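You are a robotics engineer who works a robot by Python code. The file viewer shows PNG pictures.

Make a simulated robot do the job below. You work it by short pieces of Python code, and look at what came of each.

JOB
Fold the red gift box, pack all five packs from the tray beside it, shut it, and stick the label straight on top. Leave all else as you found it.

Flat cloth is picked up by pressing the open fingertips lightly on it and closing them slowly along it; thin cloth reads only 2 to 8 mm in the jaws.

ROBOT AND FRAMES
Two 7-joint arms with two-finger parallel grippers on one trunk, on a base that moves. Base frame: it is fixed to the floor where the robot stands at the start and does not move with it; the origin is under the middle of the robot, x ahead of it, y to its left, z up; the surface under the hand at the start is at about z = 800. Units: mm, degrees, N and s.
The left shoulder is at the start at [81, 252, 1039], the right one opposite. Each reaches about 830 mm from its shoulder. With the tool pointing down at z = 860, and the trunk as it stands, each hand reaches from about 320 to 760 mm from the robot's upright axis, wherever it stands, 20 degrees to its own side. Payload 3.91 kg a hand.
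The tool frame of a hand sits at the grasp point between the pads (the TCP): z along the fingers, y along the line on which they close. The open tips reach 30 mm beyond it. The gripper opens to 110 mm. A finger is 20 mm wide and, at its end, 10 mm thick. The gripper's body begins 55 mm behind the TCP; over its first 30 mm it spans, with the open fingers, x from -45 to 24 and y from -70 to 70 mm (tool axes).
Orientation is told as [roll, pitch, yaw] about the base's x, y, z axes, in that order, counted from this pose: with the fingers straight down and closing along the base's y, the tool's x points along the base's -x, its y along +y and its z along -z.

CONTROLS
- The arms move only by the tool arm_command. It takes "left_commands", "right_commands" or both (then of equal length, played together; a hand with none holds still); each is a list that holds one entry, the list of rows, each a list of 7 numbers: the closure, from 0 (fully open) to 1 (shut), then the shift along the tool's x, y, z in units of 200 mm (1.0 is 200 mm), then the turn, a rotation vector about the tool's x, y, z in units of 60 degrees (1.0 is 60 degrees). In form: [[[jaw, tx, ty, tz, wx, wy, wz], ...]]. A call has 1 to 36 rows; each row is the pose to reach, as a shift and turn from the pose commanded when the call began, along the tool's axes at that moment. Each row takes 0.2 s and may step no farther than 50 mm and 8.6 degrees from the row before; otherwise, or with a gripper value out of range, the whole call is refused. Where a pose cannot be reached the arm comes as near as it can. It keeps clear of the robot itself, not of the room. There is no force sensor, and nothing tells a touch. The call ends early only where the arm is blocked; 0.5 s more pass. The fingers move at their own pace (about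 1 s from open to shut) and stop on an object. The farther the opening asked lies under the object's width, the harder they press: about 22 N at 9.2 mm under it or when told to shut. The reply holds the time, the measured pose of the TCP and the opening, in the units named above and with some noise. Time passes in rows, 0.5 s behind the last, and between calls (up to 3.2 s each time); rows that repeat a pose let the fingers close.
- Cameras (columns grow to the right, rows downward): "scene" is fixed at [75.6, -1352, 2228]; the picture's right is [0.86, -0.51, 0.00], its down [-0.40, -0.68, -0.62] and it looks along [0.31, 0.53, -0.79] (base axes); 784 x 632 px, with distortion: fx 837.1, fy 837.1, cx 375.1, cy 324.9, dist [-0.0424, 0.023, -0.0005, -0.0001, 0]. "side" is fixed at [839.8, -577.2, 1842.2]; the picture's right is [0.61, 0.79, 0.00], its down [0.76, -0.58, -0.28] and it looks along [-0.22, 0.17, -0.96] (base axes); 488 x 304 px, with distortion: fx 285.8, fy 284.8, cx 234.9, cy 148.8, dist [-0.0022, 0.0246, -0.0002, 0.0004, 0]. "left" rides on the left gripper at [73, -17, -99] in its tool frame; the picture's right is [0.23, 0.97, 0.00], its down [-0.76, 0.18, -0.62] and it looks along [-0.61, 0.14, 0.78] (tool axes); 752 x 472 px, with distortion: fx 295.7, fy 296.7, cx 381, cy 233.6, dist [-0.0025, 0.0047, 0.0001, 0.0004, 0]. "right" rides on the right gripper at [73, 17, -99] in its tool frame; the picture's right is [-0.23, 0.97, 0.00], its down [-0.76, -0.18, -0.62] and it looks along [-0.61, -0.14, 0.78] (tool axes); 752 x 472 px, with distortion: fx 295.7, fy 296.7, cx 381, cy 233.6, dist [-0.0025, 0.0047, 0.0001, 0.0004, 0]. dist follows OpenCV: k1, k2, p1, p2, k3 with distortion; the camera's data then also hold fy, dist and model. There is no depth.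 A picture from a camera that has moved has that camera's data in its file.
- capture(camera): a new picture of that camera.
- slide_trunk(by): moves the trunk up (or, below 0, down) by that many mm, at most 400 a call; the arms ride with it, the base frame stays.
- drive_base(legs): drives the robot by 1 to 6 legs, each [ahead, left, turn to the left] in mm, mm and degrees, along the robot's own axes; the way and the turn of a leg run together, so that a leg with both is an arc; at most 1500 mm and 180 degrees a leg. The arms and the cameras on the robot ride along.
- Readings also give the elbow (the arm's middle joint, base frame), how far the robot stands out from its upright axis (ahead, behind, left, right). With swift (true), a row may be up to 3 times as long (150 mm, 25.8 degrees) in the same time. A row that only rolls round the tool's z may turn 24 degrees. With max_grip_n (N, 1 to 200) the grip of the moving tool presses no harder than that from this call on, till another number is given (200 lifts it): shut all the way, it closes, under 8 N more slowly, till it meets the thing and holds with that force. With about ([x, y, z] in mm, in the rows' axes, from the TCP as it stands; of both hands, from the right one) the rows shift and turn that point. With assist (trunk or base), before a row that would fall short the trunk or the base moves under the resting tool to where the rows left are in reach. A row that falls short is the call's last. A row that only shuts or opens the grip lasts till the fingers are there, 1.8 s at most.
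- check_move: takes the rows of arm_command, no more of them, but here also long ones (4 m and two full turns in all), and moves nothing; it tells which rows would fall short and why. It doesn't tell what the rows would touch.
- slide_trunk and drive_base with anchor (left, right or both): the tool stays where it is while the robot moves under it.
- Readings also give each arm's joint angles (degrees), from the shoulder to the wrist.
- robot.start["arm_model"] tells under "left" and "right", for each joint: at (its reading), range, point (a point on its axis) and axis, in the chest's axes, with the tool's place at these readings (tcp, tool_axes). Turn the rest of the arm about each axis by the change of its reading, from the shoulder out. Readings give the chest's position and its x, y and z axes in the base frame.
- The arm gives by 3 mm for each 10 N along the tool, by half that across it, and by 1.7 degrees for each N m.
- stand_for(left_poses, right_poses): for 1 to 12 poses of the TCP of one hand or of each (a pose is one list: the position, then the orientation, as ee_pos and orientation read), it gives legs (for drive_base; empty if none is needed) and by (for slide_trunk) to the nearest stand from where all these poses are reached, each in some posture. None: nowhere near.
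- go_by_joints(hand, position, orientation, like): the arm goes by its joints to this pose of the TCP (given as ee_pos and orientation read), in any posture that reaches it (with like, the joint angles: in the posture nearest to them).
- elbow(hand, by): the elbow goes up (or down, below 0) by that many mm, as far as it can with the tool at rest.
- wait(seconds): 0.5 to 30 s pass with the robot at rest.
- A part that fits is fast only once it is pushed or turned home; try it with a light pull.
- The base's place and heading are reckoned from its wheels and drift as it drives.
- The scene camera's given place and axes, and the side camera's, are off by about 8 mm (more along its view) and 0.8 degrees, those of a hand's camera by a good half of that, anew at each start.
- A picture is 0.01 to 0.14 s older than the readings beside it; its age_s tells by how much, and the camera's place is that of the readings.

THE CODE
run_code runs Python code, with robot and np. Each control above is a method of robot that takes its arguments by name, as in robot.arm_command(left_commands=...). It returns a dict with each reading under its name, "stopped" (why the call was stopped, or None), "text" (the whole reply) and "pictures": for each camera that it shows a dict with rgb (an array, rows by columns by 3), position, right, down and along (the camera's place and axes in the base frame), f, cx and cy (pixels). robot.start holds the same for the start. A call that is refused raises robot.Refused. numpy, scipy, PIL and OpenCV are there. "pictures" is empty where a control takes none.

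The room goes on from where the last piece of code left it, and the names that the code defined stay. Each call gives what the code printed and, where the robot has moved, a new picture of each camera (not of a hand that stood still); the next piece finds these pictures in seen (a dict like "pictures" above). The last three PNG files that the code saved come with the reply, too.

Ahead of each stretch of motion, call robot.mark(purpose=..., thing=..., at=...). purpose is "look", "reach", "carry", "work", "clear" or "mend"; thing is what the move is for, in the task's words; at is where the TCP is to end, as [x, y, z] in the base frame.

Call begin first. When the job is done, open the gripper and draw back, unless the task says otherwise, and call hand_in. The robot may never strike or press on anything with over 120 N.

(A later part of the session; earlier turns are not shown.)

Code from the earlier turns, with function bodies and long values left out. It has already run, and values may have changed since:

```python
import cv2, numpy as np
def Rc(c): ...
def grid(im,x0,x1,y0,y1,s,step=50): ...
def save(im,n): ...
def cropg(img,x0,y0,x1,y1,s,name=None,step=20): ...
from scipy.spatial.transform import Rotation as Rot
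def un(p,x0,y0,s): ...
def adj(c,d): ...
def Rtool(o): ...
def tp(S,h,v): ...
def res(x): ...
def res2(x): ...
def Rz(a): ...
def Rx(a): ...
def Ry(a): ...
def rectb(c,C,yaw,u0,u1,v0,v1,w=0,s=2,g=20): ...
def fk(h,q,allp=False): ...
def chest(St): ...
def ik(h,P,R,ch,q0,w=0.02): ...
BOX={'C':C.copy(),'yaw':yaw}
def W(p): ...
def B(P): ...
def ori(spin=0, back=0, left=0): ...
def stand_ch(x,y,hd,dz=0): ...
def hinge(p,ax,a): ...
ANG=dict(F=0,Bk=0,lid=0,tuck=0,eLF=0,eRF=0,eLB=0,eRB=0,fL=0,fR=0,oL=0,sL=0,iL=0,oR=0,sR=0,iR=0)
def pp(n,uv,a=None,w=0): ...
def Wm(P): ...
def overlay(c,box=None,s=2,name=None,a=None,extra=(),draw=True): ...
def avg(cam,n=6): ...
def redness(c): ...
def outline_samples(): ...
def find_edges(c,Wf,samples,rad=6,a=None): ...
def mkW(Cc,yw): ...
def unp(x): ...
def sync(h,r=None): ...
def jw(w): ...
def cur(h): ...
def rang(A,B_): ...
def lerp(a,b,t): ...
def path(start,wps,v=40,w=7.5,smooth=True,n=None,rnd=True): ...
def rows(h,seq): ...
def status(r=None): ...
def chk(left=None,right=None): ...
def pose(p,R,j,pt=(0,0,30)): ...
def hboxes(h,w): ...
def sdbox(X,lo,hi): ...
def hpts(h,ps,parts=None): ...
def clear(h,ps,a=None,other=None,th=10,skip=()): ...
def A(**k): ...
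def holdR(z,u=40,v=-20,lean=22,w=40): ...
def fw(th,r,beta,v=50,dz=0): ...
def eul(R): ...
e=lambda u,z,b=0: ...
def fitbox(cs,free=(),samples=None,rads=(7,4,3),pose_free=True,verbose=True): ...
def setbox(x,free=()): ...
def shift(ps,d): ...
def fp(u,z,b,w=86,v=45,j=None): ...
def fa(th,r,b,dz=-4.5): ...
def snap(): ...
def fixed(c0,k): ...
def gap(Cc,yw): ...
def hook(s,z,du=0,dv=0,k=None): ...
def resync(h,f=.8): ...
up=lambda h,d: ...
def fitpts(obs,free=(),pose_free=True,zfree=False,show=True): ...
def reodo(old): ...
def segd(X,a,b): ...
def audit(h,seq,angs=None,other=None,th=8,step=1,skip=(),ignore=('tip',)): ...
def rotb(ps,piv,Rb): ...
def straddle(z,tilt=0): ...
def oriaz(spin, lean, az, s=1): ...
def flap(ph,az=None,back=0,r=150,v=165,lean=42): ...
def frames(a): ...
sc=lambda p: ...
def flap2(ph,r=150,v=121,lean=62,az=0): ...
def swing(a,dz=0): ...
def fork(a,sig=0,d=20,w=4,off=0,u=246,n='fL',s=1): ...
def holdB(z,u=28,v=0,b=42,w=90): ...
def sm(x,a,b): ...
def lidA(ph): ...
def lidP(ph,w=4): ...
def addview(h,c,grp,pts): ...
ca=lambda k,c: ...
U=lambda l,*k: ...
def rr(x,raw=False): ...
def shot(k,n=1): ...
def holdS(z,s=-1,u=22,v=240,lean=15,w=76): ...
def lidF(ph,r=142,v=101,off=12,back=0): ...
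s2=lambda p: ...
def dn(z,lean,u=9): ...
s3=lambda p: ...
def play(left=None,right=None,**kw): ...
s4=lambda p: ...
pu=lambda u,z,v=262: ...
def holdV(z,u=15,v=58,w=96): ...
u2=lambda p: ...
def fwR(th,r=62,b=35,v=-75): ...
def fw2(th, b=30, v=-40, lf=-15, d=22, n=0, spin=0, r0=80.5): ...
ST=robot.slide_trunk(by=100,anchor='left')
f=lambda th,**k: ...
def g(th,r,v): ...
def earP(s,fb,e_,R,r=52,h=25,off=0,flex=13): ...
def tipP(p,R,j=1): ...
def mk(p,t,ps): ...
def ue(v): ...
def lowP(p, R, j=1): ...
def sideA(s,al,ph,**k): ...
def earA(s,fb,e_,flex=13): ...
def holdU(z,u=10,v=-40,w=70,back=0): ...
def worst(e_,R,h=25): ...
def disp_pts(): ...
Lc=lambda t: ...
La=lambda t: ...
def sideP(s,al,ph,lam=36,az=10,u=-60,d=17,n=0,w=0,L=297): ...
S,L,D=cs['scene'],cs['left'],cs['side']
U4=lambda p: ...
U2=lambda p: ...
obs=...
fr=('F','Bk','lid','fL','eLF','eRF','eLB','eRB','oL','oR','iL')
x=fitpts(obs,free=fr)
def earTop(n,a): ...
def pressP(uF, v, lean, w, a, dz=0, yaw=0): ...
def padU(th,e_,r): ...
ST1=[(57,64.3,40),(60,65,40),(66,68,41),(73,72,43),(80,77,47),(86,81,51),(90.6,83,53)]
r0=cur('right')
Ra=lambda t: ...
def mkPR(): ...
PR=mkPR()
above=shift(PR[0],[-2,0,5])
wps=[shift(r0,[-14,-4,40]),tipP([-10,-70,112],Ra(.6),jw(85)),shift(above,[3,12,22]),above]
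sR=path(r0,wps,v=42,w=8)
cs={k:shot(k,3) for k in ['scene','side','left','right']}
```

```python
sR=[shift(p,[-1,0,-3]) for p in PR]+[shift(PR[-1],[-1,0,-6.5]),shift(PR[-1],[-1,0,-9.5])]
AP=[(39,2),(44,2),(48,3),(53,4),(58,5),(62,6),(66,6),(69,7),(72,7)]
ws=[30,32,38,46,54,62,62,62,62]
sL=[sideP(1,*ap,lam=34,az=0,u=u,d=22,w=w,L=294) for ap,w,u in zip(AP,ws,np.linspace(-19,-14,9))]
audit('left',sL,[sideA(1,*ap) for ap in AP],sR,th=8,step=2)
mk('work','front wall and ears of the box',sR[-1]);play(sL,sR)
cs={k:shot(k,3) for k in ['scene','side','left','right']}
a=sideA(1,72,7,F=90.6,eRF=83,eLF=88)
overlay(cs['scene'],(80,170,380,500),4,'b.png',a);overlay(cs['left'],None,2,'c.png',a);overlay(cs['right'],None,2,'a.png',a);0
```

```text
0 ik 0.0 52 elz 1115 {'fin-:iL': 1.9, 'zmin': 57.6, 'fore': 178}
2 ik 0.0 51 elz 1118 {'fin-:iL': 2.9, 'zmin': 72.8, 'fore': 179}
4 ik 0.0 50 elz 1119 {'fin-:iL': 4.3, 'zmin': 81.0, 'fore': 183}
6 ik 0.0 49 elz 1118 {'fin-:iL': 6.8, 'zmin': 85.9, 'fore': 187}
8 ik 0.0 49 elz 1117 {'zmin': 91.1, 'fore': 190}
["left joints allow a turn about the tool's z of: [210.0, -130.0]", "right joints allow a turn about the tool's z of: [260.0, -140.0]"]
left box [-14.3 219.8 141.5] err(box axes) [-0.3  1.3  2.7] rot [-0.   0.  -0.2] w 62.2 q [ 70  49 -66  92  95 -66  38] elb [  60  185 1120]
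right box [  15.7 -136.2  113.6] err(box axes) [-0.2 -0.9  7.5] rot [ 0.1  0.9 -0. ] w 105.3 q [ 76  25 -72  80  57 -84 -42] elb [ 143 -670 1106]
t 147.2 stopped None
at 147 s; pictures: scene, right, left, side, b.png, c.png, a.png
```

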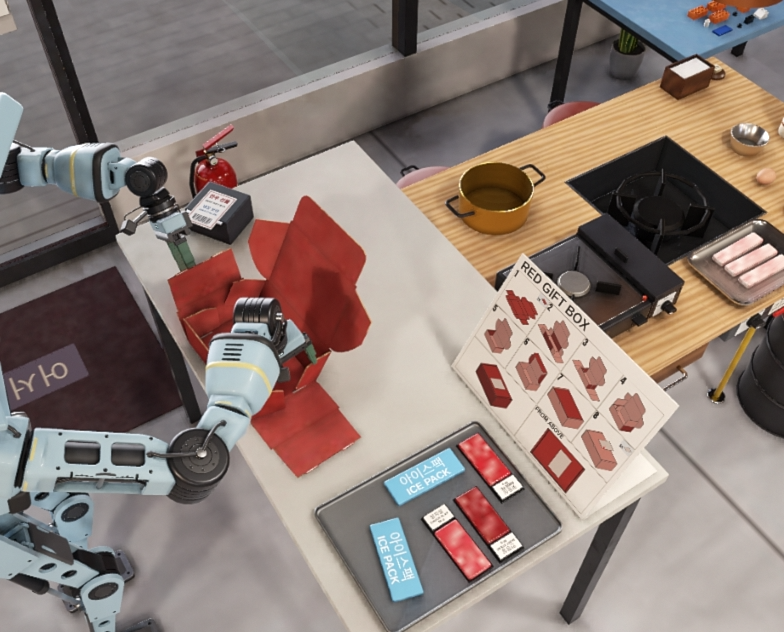

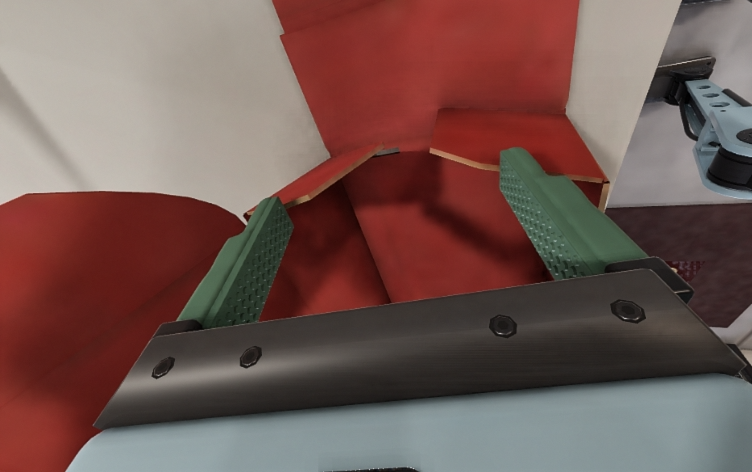

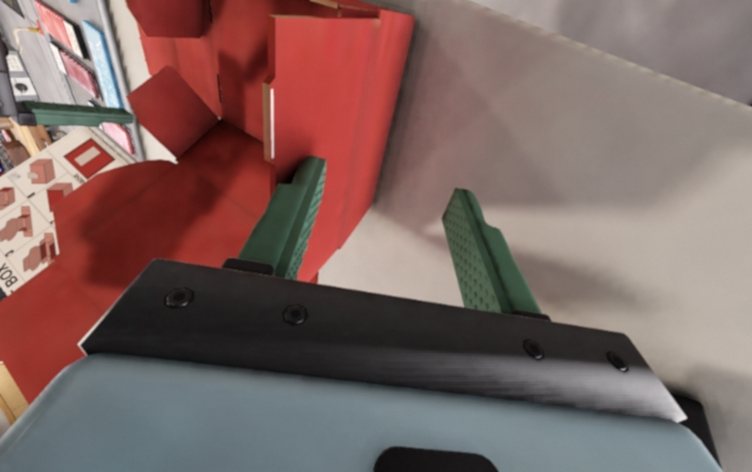

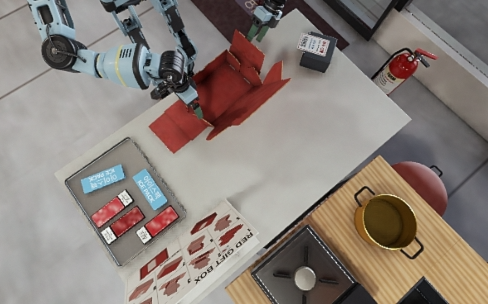

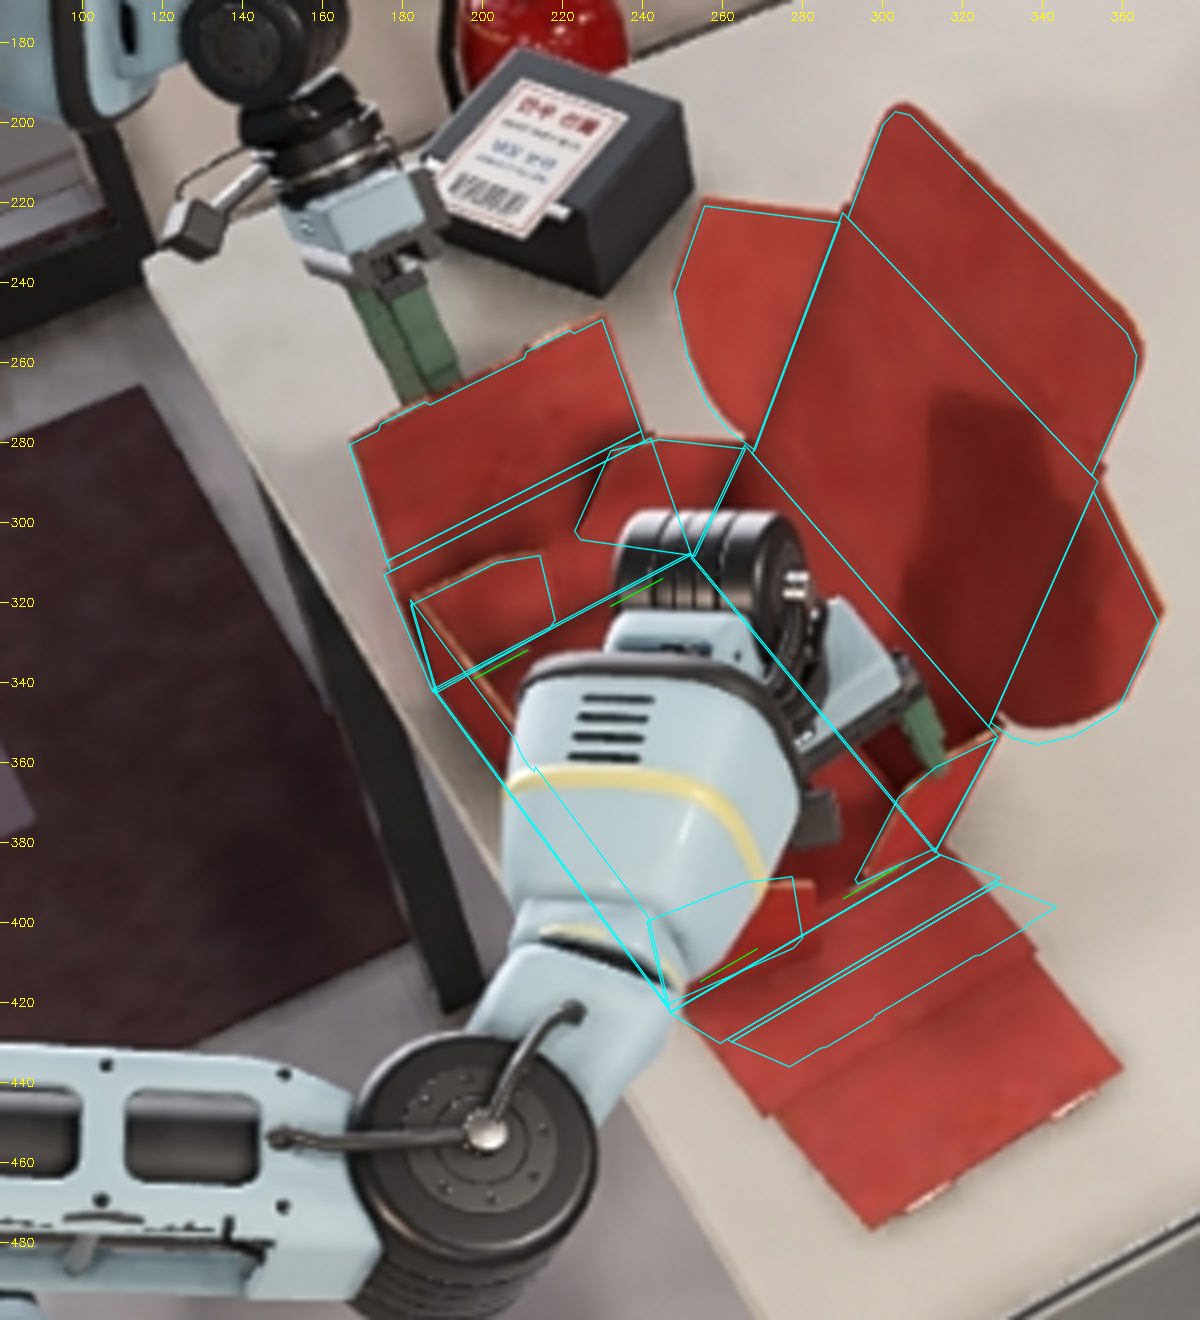

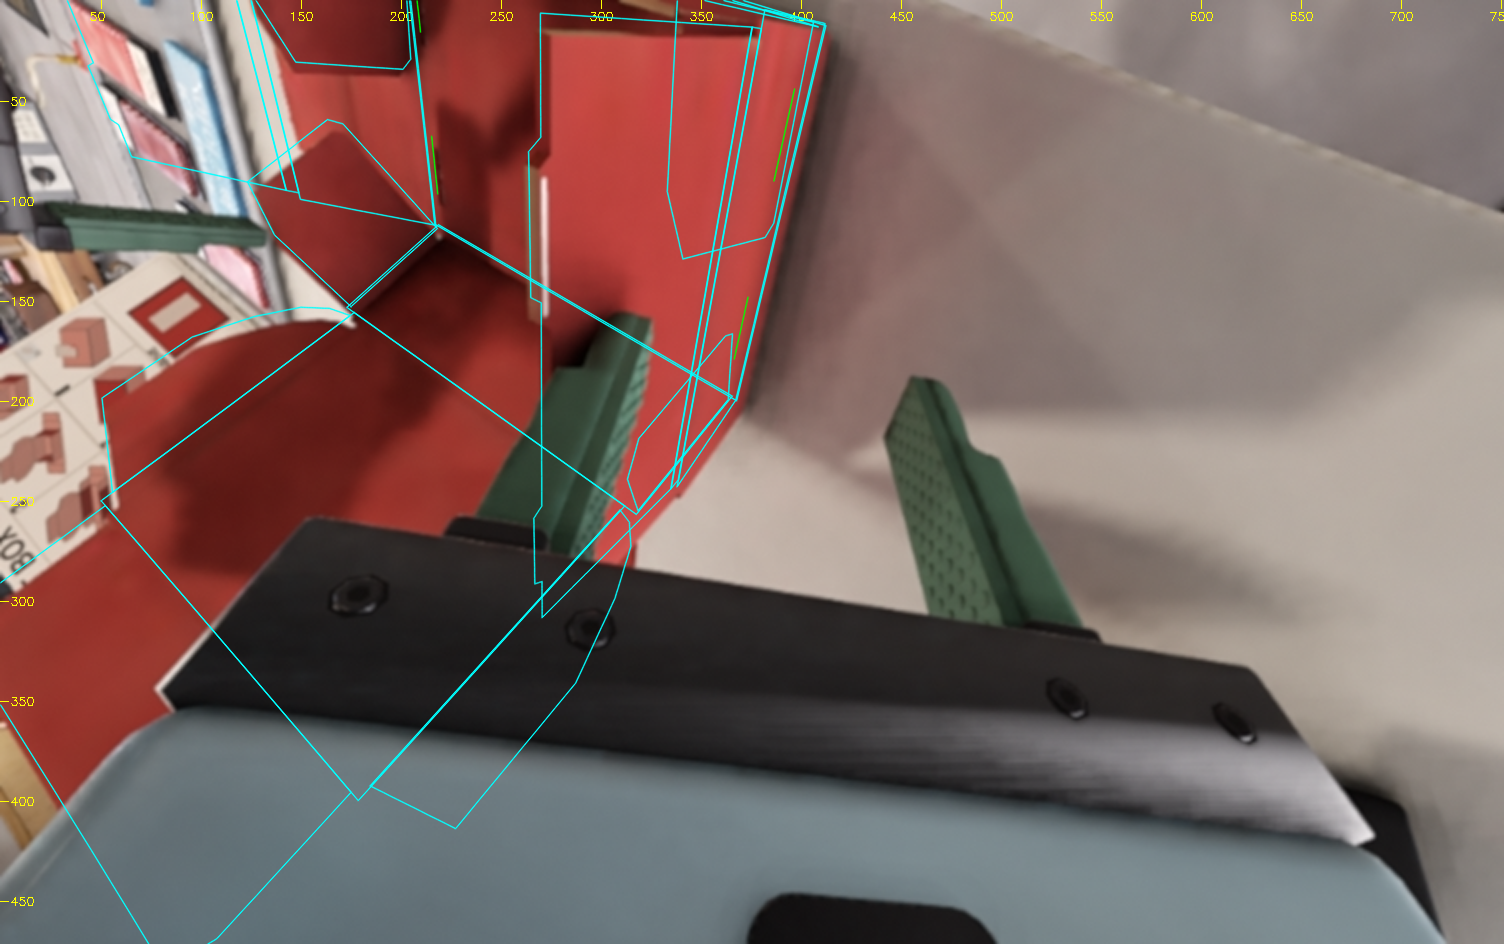

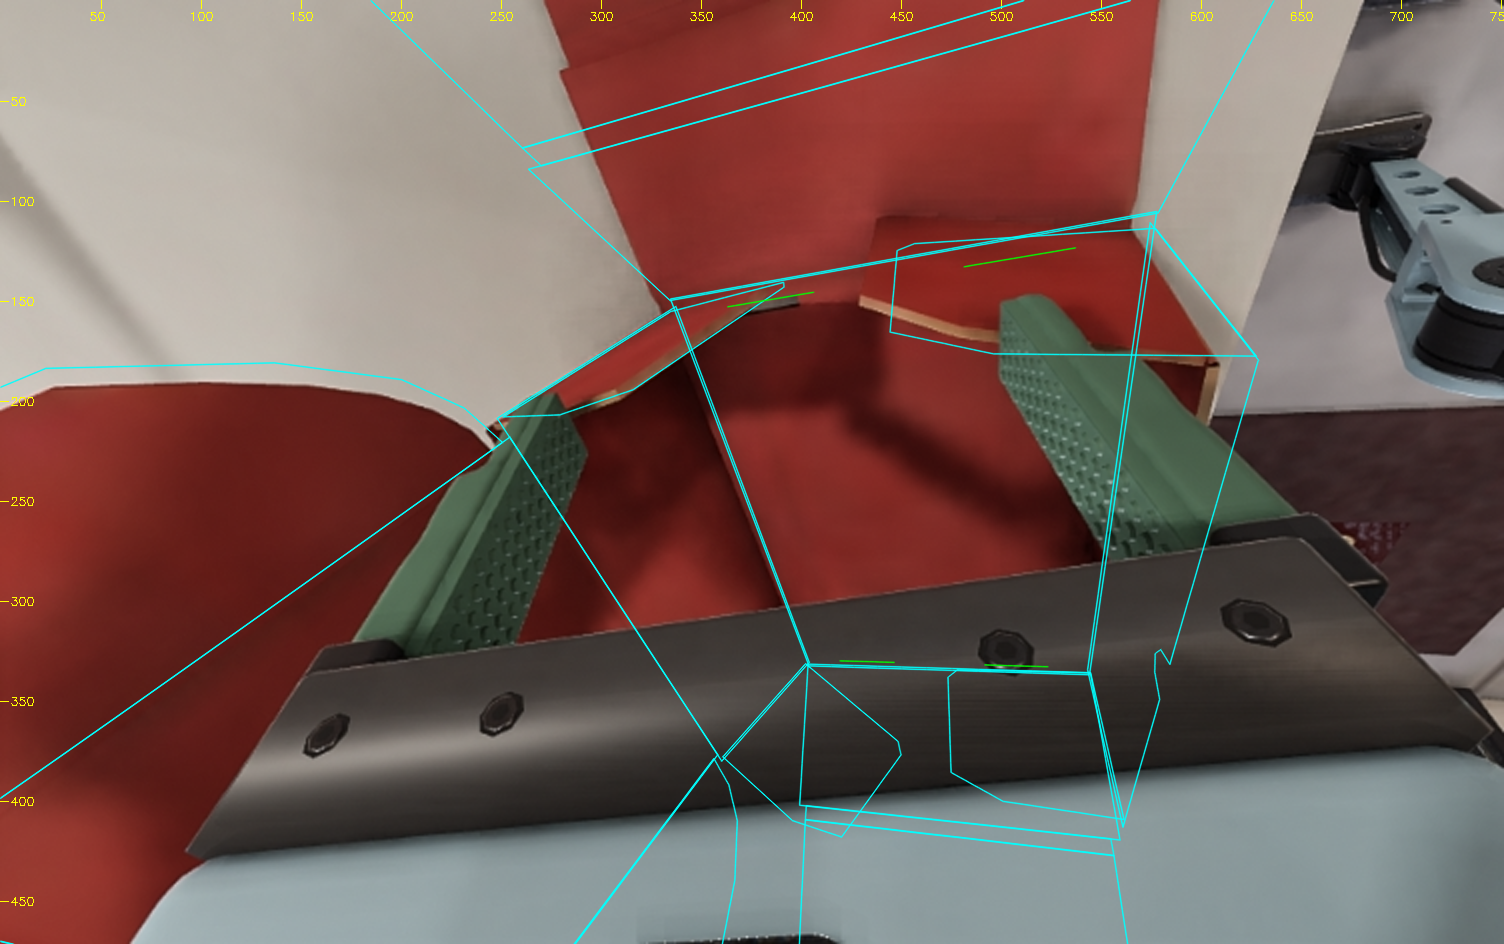

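```python
S,L,Rr_=cs['scene'],cs['left'],cs['right']
ANG.update(F=90.6,eRF=74,eLF=88,oR=0,sR=0,iR=0,oL=72,sL=3,iL=3)
obs=[(S,'iR',(75,-294),U4((1124,1069))),(S,'iR',(-75,-294),U4((872,1230))),(S,'oR',(82,-208.5),U4((1038,950))),(S,'oR',(-82,-208.5),U4((765,1118))),(S,'iL',(-75,294),U4((350,440))),(S,'iL',(75,294),U4((604,313))),(S,'fR',(288,-188),U4((1165,609))),(S,'fL',(288,188),U4((705,197))),(S,'F',(-162,125),U4((413,592))),
(Rr_,'oR',(82,-208.5),U2((560,70))),(Rr_,'base',(26,-121.5),U2((798,606-300))),(Rr_,'F',(-162,-125,-3),U2((1220,364))),(Rr_,'eRF',(-144,-201.5,-1.5),U2((860,300))),(Rr_,'eRF',(-156,-177,-1.5),U2((965,331))),(Rr_,'eRB',(144,-201.5,-1.5),U2((618,397))),(Rr_,'Bk',(161,-125,-3),U2((486,428))),
(L,'base',(81.5,-126),U2((439,236))),(L,'iL',(-75,294,0),U2((541,29))),(L,'oL',(82,130,-3),U2((745,410))),(L,'oL',(-82,130,-3),U2((829,32))),(L,'oL',(82,208.5,-3),U2((680,497))),(L,'eRB',(156,-177),U2((268,245)))]
fr=('F','Bk','lid','eRF','eRB','oL','iL')
x=fitpts(obs,free=fr);setbox(x,fr);print(BOX);status()
P=np.array(ST['right_ee_pos']);R=Rtool(ST['right_orientation']);w=ST['right_width']
for y in (w/2+10,w/2,-w/2,-w/2-10): print(B(P+R@[0,y,30]).round(1))
print(pp('eRF',[(-156,-177),(-144,-201.5)],None,-1.5).round(1),pp('eRB',[(156,-177),(144,-201.5)],None,-1.5).round(1))
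overlay(L,None,2,'c.png');overlay(Rr_,None,2,'a.png');0
```

```text
shift [4.5 1.6 0. ] yaw 6.58 dz 0.0 {'F': 92.1, 'Bk': 57.6, 'lid': 3.7, 'eRF': 76.0, 'eRB': 75.3, 'oL': 74.2, 'iL': -0.7} res [0.6 0.1 1.7 1.3 1.  0.9 0.4 0.7 2.3 1.2 2.1 1.7 0.1 1.9 0.3 0.4 0.4 0.2
 0.8 0.7 1.2 3.8]
{'C': array([ 366.8 , -305.13,  803.96]), 'yaw': np.float64(6.5795530697271545)}
left box [-15.6 218.5 141.5] err(box axes) [-0.3  1.3  2.7] rot [-0.   0.  -0.2] w 62.2 q [ 70  49 -66  92  95 -66  38] elb [  60  185 1120]
right box [   9.1 -137.9  113.6] err(box axes) [-0.2 -0.9  7.5] rot [ 0.1  0.9 -0. ] w 105.3 q [ 76  25 -72  80  57 -84 -42] elb [ 143 -670 1106]
t 147.2 stopped None
[ -46.6 -134.8   72.1]
[ -36.8 -135.3   74.1]
[  66.4 -140.6   94.3]
[  76.2 -141.1   96.3]
[[ -28.4 -138.    71.6]
 [  -5.1 -143.9   58.7]] [[  79.1 -138.7   88.8]
 [  52.6 -144.9   91.4]]
at 147 s; pictures: c.png, a.png
```

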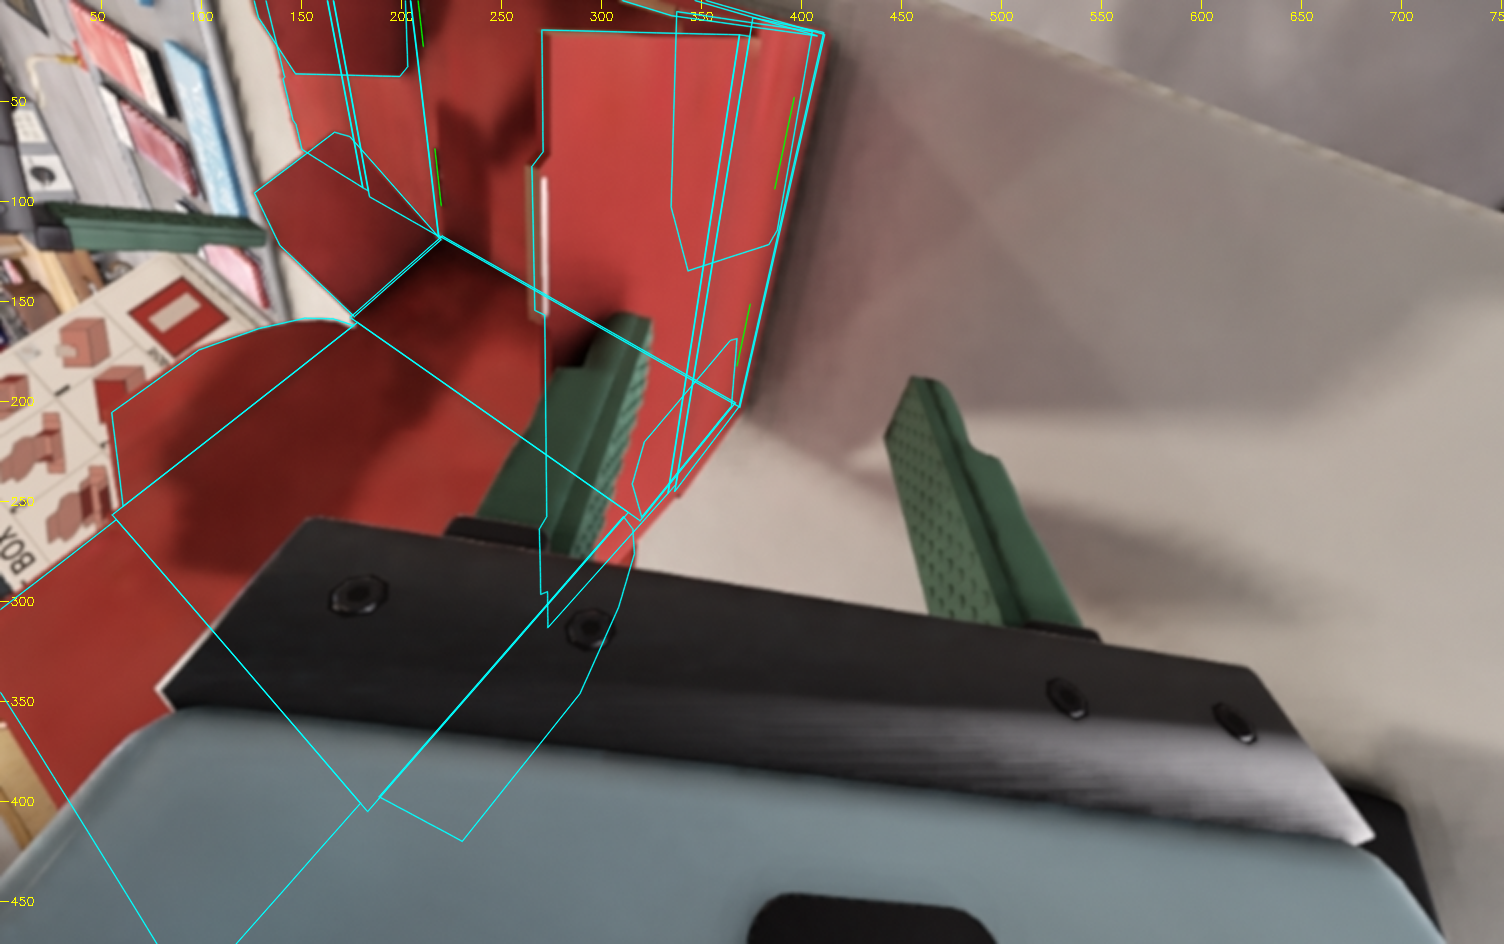

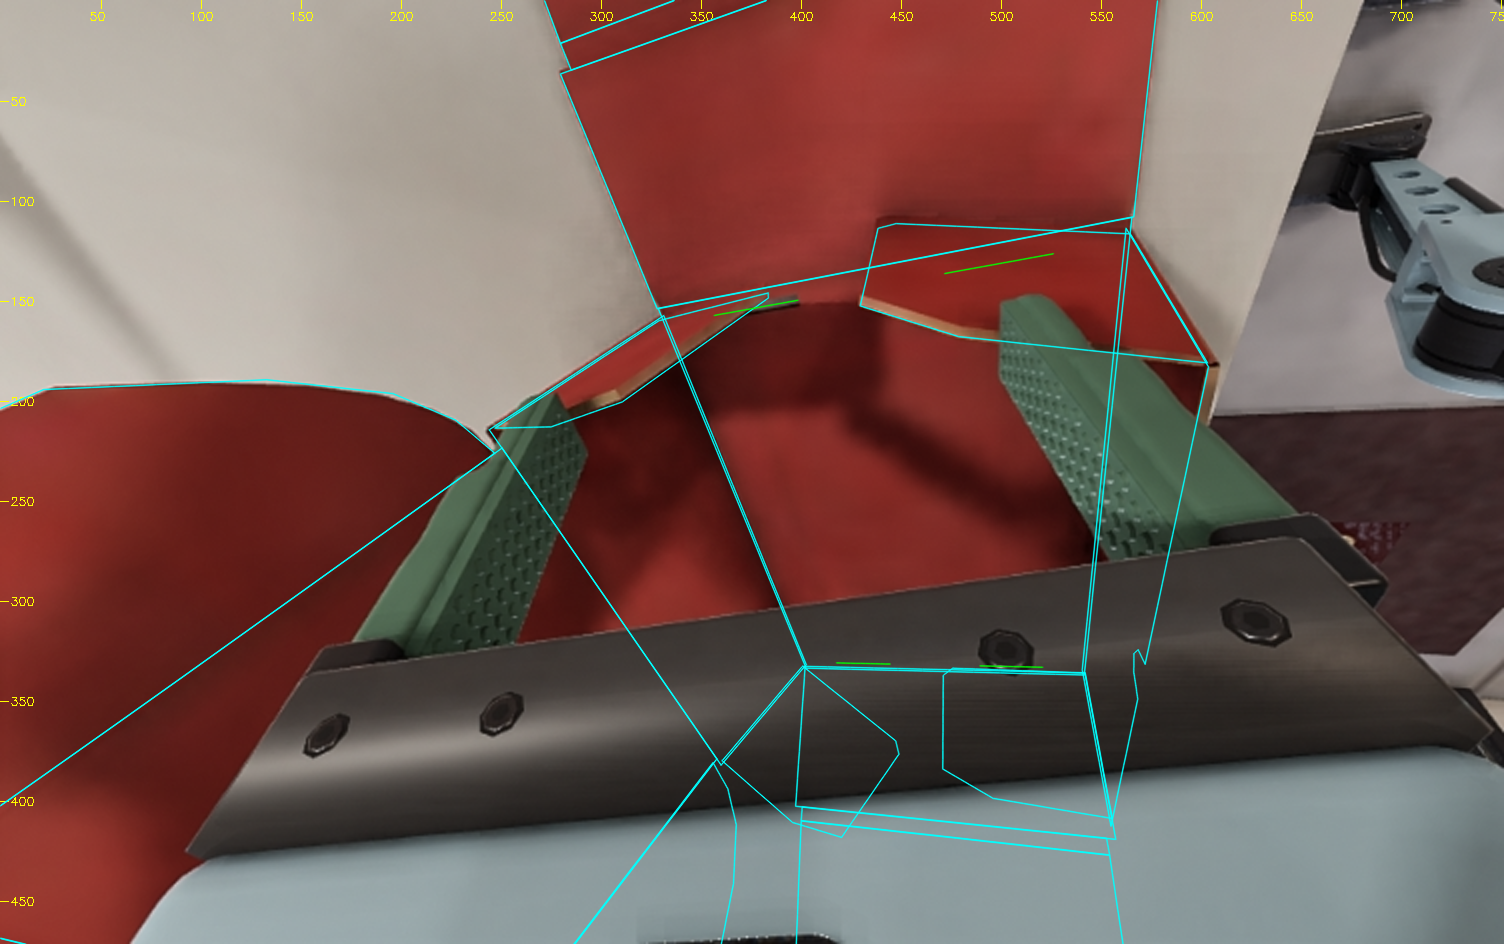

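```python
ANG.update(F=91,sL=2,iL=2)
def rollP(s,al,ph,lam,w,dc=55,u=-12,off=0):
    R=oriaz(0,lam,0,s);a=sideA(s,al,ph);nm='i'+('L' if s>0 else 'R');T=frames(a)[nm]
    p=Wm(pp(nm,[(u,s*(215.5+dc))],a,-3))[0];N=Rz(BOX['yaw'])@T[:3,2]
    sup=abs(4.3*(R[:,1]@N))
    return (p-(sup+off)*N-R@[0,-s*(w/2+5),30],R,jw(w))
def backW(s,al,ph,lam,dc=55,vb=131.5):
    ws=np.linspace(8,105,389)
    vs=[s*B((lambda p:p[0]+p[1]@[0,s*w/2,30])(rollP(s,al,ph,lam,w,dc)))[1] for w in ws]
    return float(np.interp(vb,vs,ws))
for ph,lam in [(45,33),(55,32),(65,30),(78,24),(90,18),(105,13),(120,8),(135,4),(150,0),(162,0),(172,0)]:
    w=backW(1,90,ph,lam);p=rollP(1,90,ph,lam,w)
    print(ph,lam,round(w,1),'inner pad',B(p[0]+p[1]@[0,-w/2,30]).round(),'outer pad',B(p[0]+p[1]@[0,w/2,30]).round(),clear('left',p,sideA(1,90,ph,Bk=87,eLB=90,eLF=90),cur('right'),5))
c0=cur('right');PF=c0[0]+c0[1]@[0,105/2+10,30];RF=c0[1]
def pressB(w,beta,dz=0):
    # keep the near finger's outer edge where it is commanded; set the opening and the lean
    R=RF@Rot.from_rotvec([np.radians(12-beta)*SG,0,0]).as_matrix()
    return (PF+[0,0,dz]-R@[0,w/2+10,30],R,jw(w))
for SG in (1,-1):
    p=pressB(110,0);print(SG,(Rz(-BOX['yaw'])@p[1][:,2]).round(2))
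```

```text
45 33 45.7 inner pad [-12.  93. 124.] outer pad [-12. 132.  99.] {'tip-:iL': 1.9, 'zmin': 93.3}
55 32 54.0 inner pad [-12.  86. 116.] outer pad [-12. 132.  87.] {'tip-:iL': 2.0, 'zmin': 82.0}
65 30 59.2 inner pad [-12.  80. 108.] outer pad [-12. 132.  78.] {'tip+:oL': 3.1, 'tip+:sL': 3.1, 'tip-:iL': 1.9, 'zmin': 73.2}
78 24 61.3 inner pad [-12.  75.  97.] outer pad [-12. 132.  72.] {'tip+:oL': 3.7, 'tip-:iL': 1.9, 'zmin': 67.7}
90 18 61.2 inner pad [-12.  73.  86.] outer pad [-12. 132.  67.] {'tip+:oL': 3.5, 'tip-:iL': 1.8, 'zmin': 63.7}
105 13 59.4 inner pad [-12.  74.  72.] outer pad [-12. 132.  58.] {'tip+:oL': 3.1, 'tip-:iL': 1.8, 'zmin': 56.2}
120 8 54.6 inner pad [-12.  77.  58.] outer pad [-12. 132.  51.] {'tip+:oL': 3.4, 'tip-:iL': 1.9, 'zmin': 49.3}
135 4 47.2 inner pad [-12.  84.  46.] outer pad [-12. 132.  43.] {'tip+:oL': 3.1, 'fin+:oL': 4.9, 'tip-:iL': 2.2, 'zmin': 42.2}
150 0 37.2 inner pad [-12.  94.  36.] outer pad [-12. 132.  36.] {'tip+:oL': 3.0, 'fin+:oL': 3.0, 'fin+:sL': 3.0, 'tip-:iL': 2.5, 'zmin': 36.0}
162 0 27.7 inner pad [-12. 104.  30.] outer pad [-12. 131.  30.] {'tip+:oL': 3.0, 'fin+:oL': 3.0, 'fin+:sL': 3.0, 'tip-:iL': 2.0, 'zmin': 29.7}
172 0 18.8 inner pad [-12. 113.  26.] outer pad [-12. 132.  26.] {'wrist:fL': 4.5, 'tip+:oL': 3.0, 'fin+:oL': 3.0, 'fin+:sL': 3.0, 'tip-:iL': 1.5, 'zmin': 25.9}
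1 [ 0.41 -0.01 -0.91]
-1 [ 0.    0.01 -1.  ]
at 147 s; pictures: none, as the robot has not moved
```

```python
SG=-1
resync('left',.6)
sL=[rollP(1,80,8,34,62,57,-16),rollP(1,86,10,34,62,56,-17),rollP(1,90,14,34,62,56,-18),rollP(1,90,22,34,62,55,-18),rollP(1,90,27,33,62,55,-18)]
sR=[pressB(110,11.3),pressB(110,9.8),pressB(110,8.4),pressB(104,8.0),pressB(98.4,7.9),pressB(88,7.2),pressB(76.5,5.5),pressB(68,3.1)]
mk('work','back wall and left side wall of the box',sR[-1]);play(sL,sR)
cs={k:shot(k,3) for k in ['scene','side','left','right']}
ANG.update(sideA(1,90,27,Bk=87,eLB=90,eLF=90))
overlay(cs['scene'],(80,170,380,500),4,'b.png');overlay(cs['left'],None,2,'c.png');overlay(cs['right'],None,2,'a.png');0
```

```text
["left joints allow a turn about the tool's z of: [220.0, -120.0]", "right joints allow a turn about the tool's z of: [260.0, -130.0]"]
left box [-15.3 152.1 141.5] err(box axes) [ 2.7 -0.  -0.7] rot [-0.4 -0.   0.1] w 62.2 q [ 72  42 -69  93  89 -64  48] elb [  90  150 1112]
right box [  -0.7 -135.9  105.7] err(box axes) [2.6 0.5 9.6] rot [ 0.3 -0.4  0.1] w 66.3 q [ 76  23 -71  75  63 -88 -46] elb [ 150 -657 1103]
t 149.2 stopped None
at 149 s; pictures: scene, right, left, side, b.png, c.png, a.png
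```

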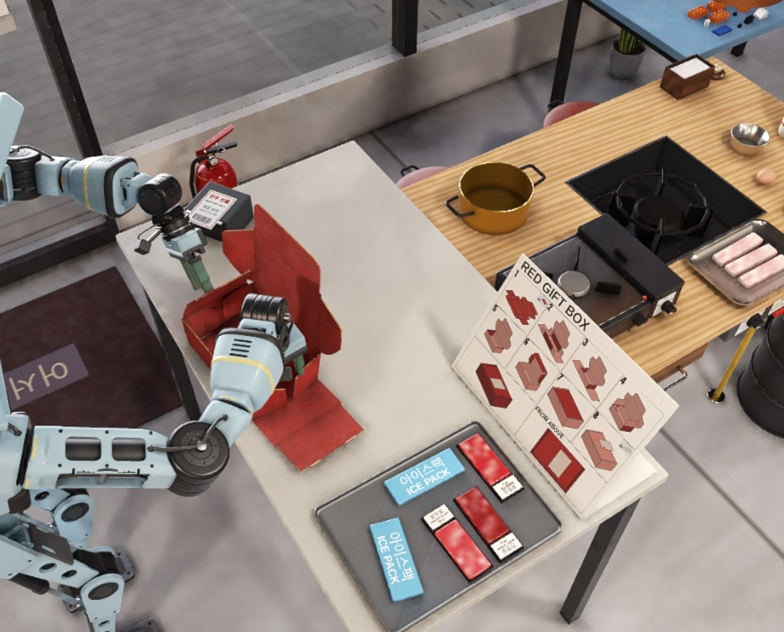

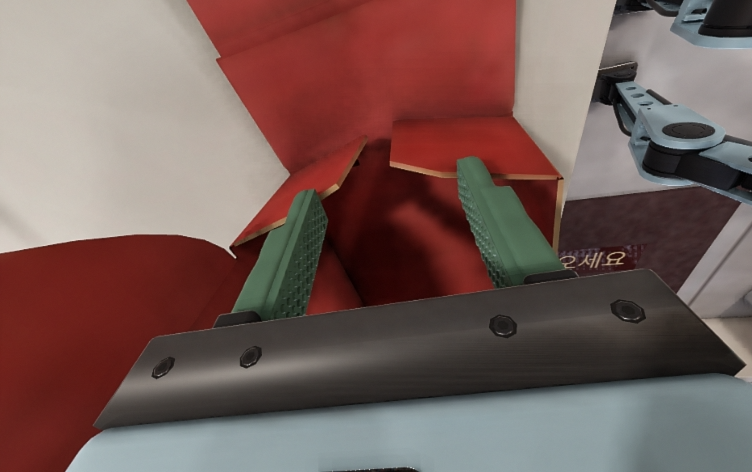

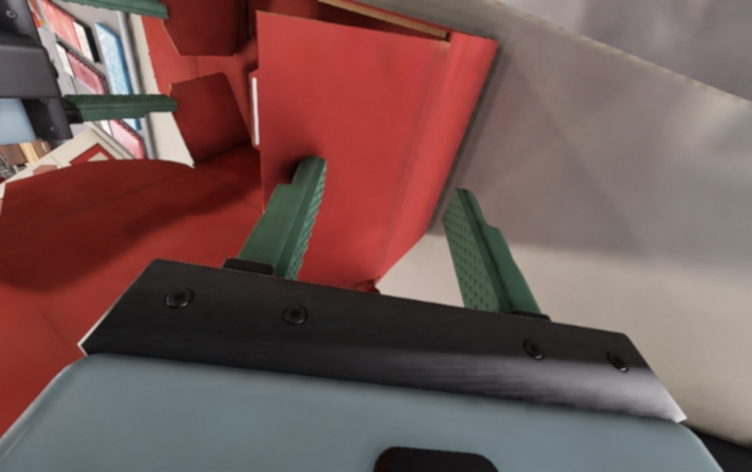

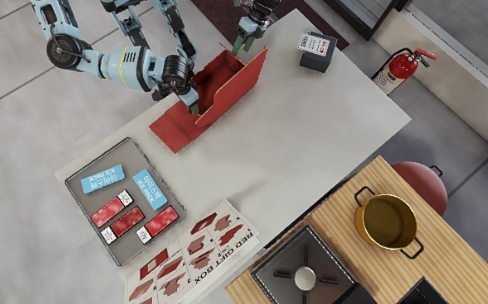

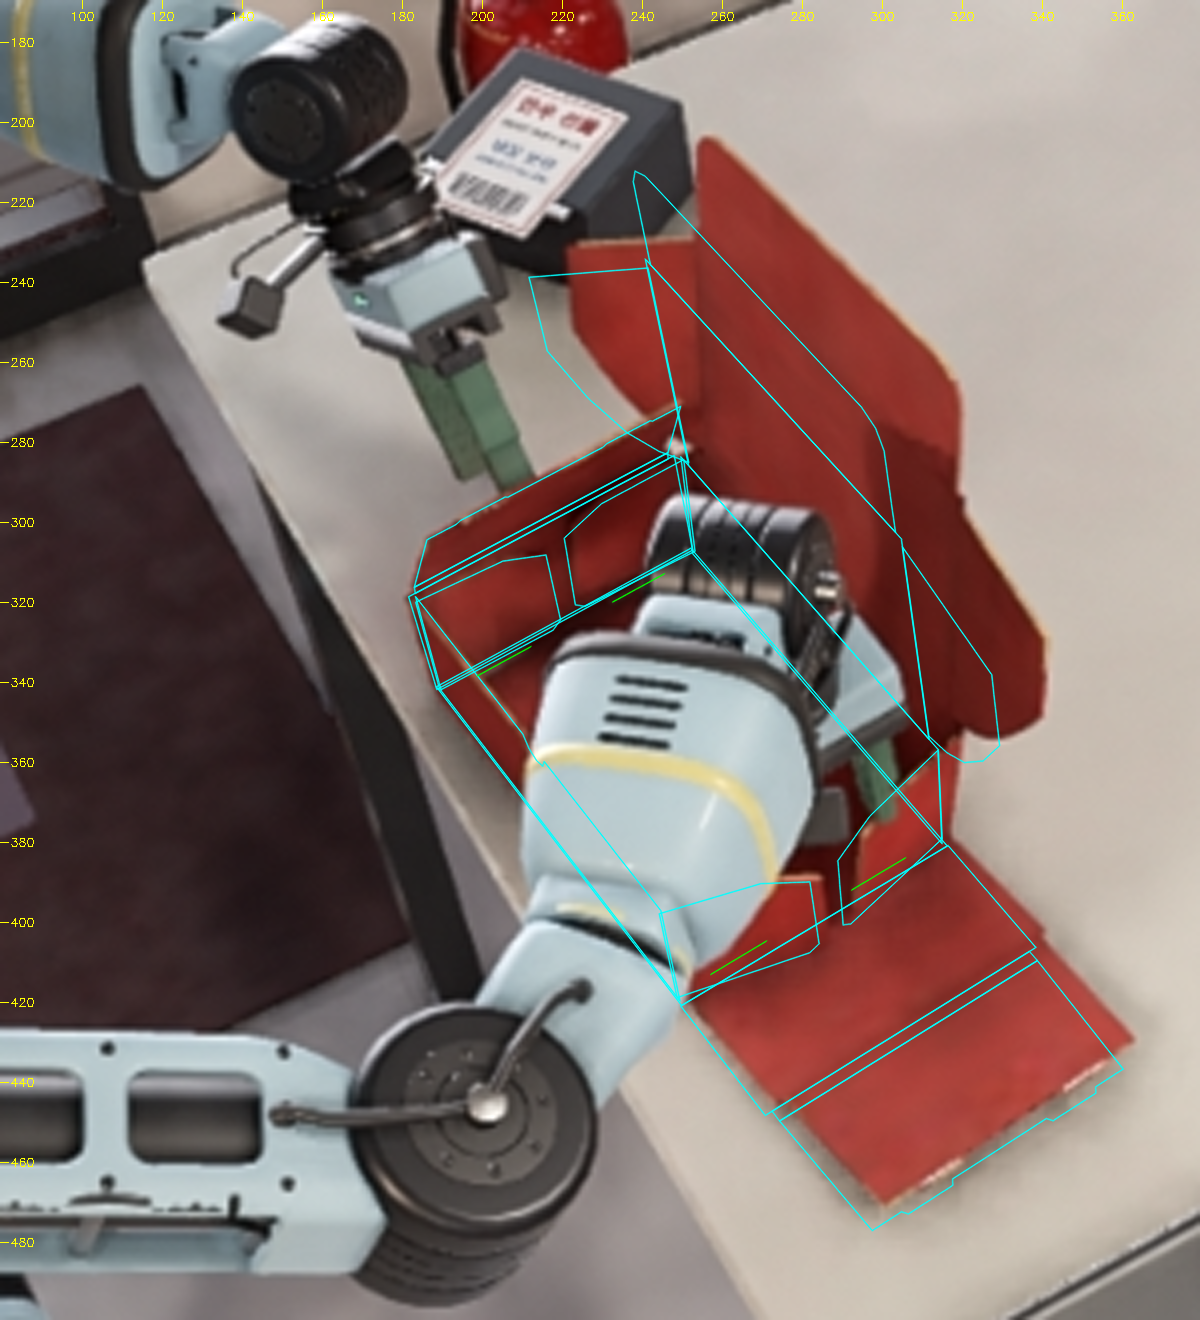

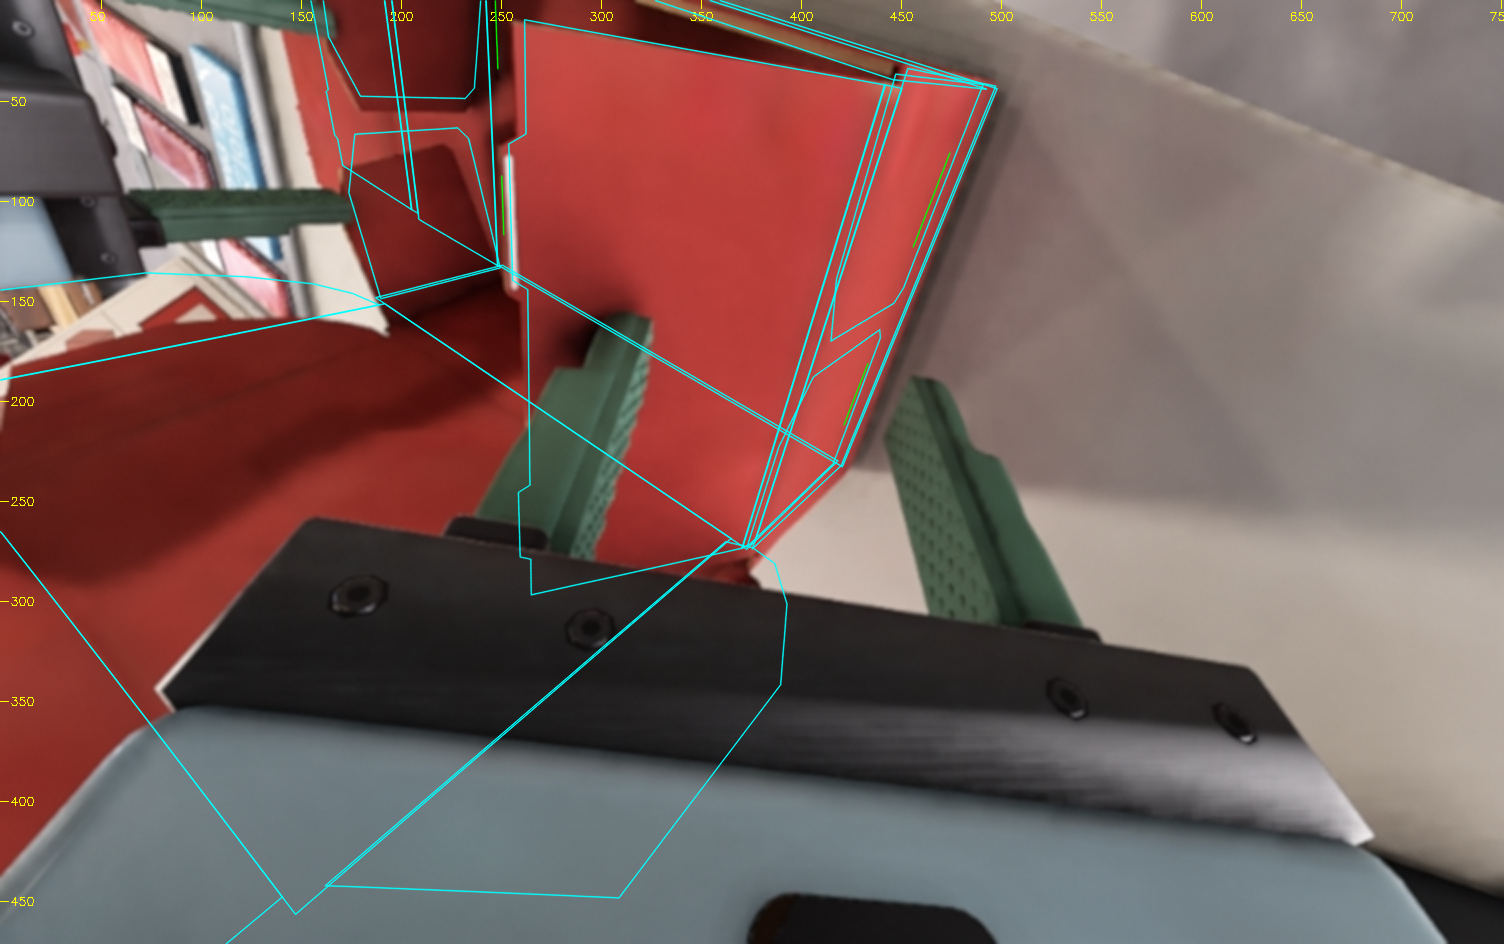

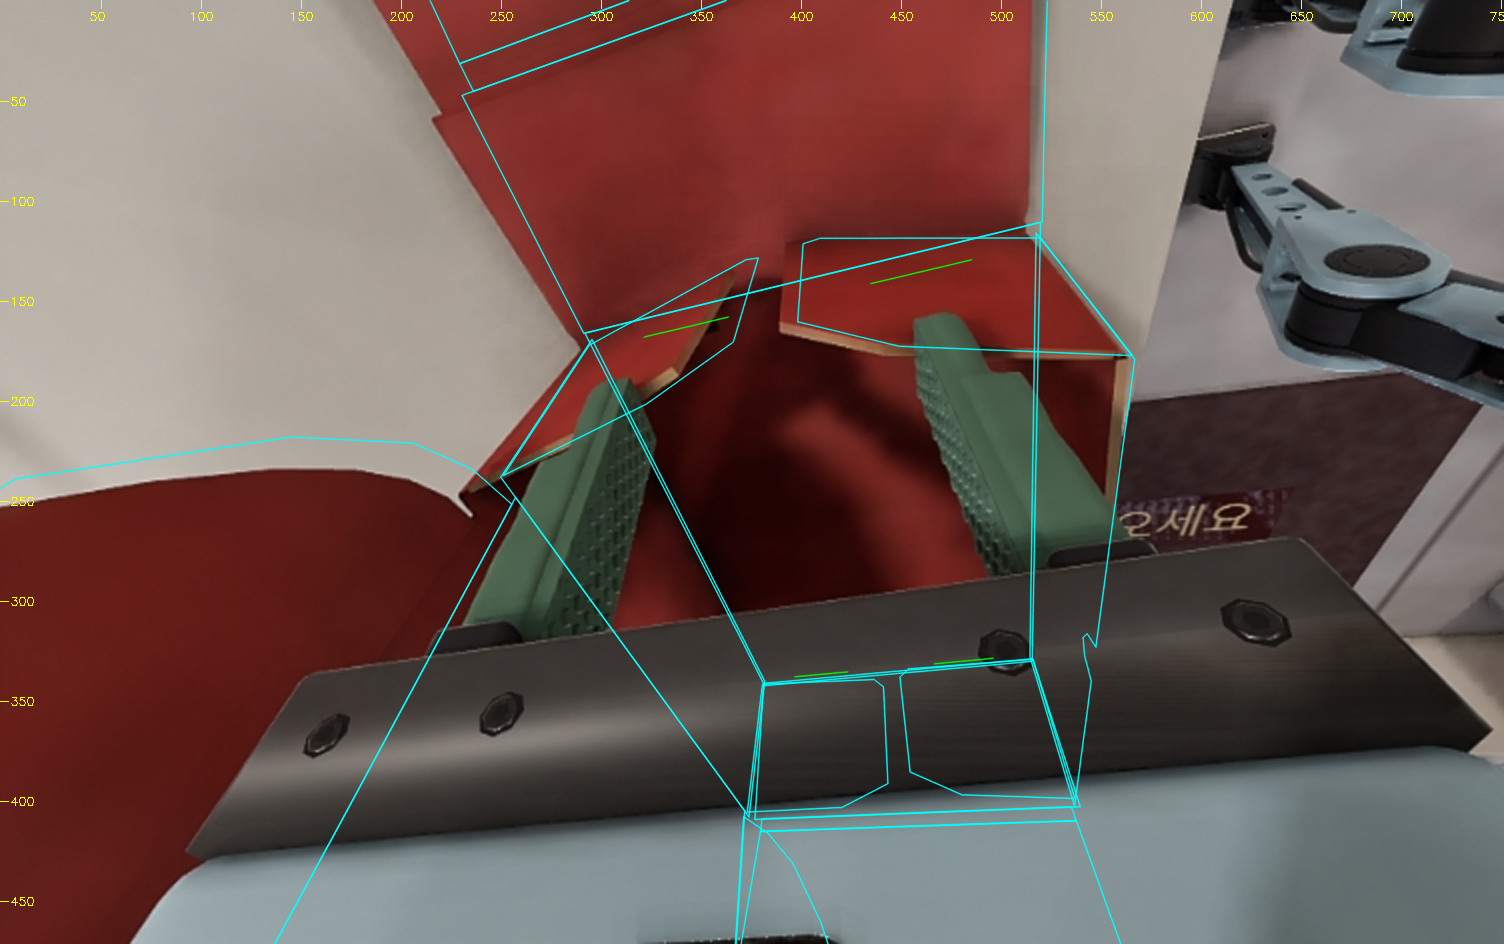

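```python
S,L,Rr_=cs['scene'],cs['left'],cs['right']
ANG.update(Bk=80,oR=3)
obs=[(S,'iR',(75,-294),U4((1135,1040))),(S,'iR',(-75,-294),U4((886,1205))),(S,'oR',(82,-208.5),U4((1046,936))),(S,'iL',(-75,294),U4((425,540))),(S,'iL',(75,294),U4((682,403))),(S,'fR',(288,-188),U4((1047,637))),(S,'fL',(288,188),U4((568,243))),(S,'lid',(320,-117),U4((963,496))),(S,'Bk',(161,-125),U4((963,733))),
(Rr_,'oR',(82,-208.5),U2((432,119))),(Rr_,'F',(-162,-125,-3),U2((1129,358))),(Rr_,'eRF',(-144,-201.5,-1.5),U2((780,328))),(Rr_,'eRF',(-156,-177,-1.5),U2((885,351))),(Rr_,'eRB',(144,-201.5,-1.5),U2((678,373))),(Rr_,'Bk',(161,-125,-3),U2((459,495))),(Rr_,'oR',(82,-128.5,-3),U2((580,345))),
(L,'iL',(-75,294,0),U2((514,23))),(L,'oL',(82,130,-3),U2((850,466))),(L,'oL',(-82,130,-3),U2((996,84))),(L,'oL',(82,208.5,-3),U2((750,565))),(L,'oL',(-82,208.5,-3),U2((904,65))),(L,'eRB',(144,-201.5),U2((342,172))),(L,'Bk',(161,-125),U2((387,330)))]
fr=('F','Bk','lid','eRF','eRB','oL','iL','oR')
x=fitpts(obs,free=fr);setbox(x,fr);print(BOX);status()
def fing(h):
    P=np.array(ST[h+'_ee_pos']);R=Rtool(ST[h+'_orientation']);w=ST[h+'_width']
    for y in (w/2+10,w/2,-w/2,-w/2-10): print(B(P+R@[0,y,30]).round(1),end=' ')
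    print()
fing('right');fing('left')
print(pp('eRF',[(-156,-177),(-144,-201.5)],None,-1.5).round(1),pp('eRB',[(156,-177),(144,-201.5)],None,-1.5).round(1))
overlay(L,None,2,'c.png');overlay(Rr_,(200,100,600,300),4,'a.png');cropg(S['rgb'],170,255,270,345,12,'b.png');0
```

```text
shift [3.  1.3 0. ] yaw 7.97 dz 0.0 {'F': 89.4, 'Bk': 80.3, 'lid': 2.0, 'eRF': 76.2, 'eRB': 76.0, 'oL': 92.2, 'iL': 9.6, 'oR': 4.3} res [0.5 0.6 3.6 1.7 1.2 0.6 1.2 1.3 2.2 1.6 0.7 0.3 1.1 0.9 1.2 2.3 0.7 2.1
 1.8 5.  0.5 2.  1.7]
{'C': array([ 369.6 , -303.48,  803.96]), 'yaw': np.float64(7.9714298058328215)}
left box [-14.6 151.2 141.5] err(box axes) [ 2.7 -0.1 -0.7] rot [-0.4  0.   0.1] w 62.2 q [ 72  42 -69  93  89 -64  48] elb [  90  150 1112]
right box [  -7.  -137.1  105.7] err(box axes) [2.6 0.4 9.6] rot [ 0.3 -0.4  0.1] w 66.3 q [ 76  23 -71  75  63 -88 -46] elb [ 150 -657 1103]
t 149.2 stopped None
[ -48.1 -133.7   73.2] [ -38.1 -134.5   73.8] [  27.9 -139.2   77.8] [  37.8 -139.9   78.4] 
[-14.2 169.   93.9] [-14.4 160.6  99.4] [-15.5 108.7 133.6] [-15.7 100.4 139.1] 
[[ -31.9 -137.9   74. ]
 [  -8.  -143.7   62.3]] [[  44.4 -138.    80.9]
 [  18.9 -143.9   73.1]]
at 149 s; pictures: c.png, a.png, b.png
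```

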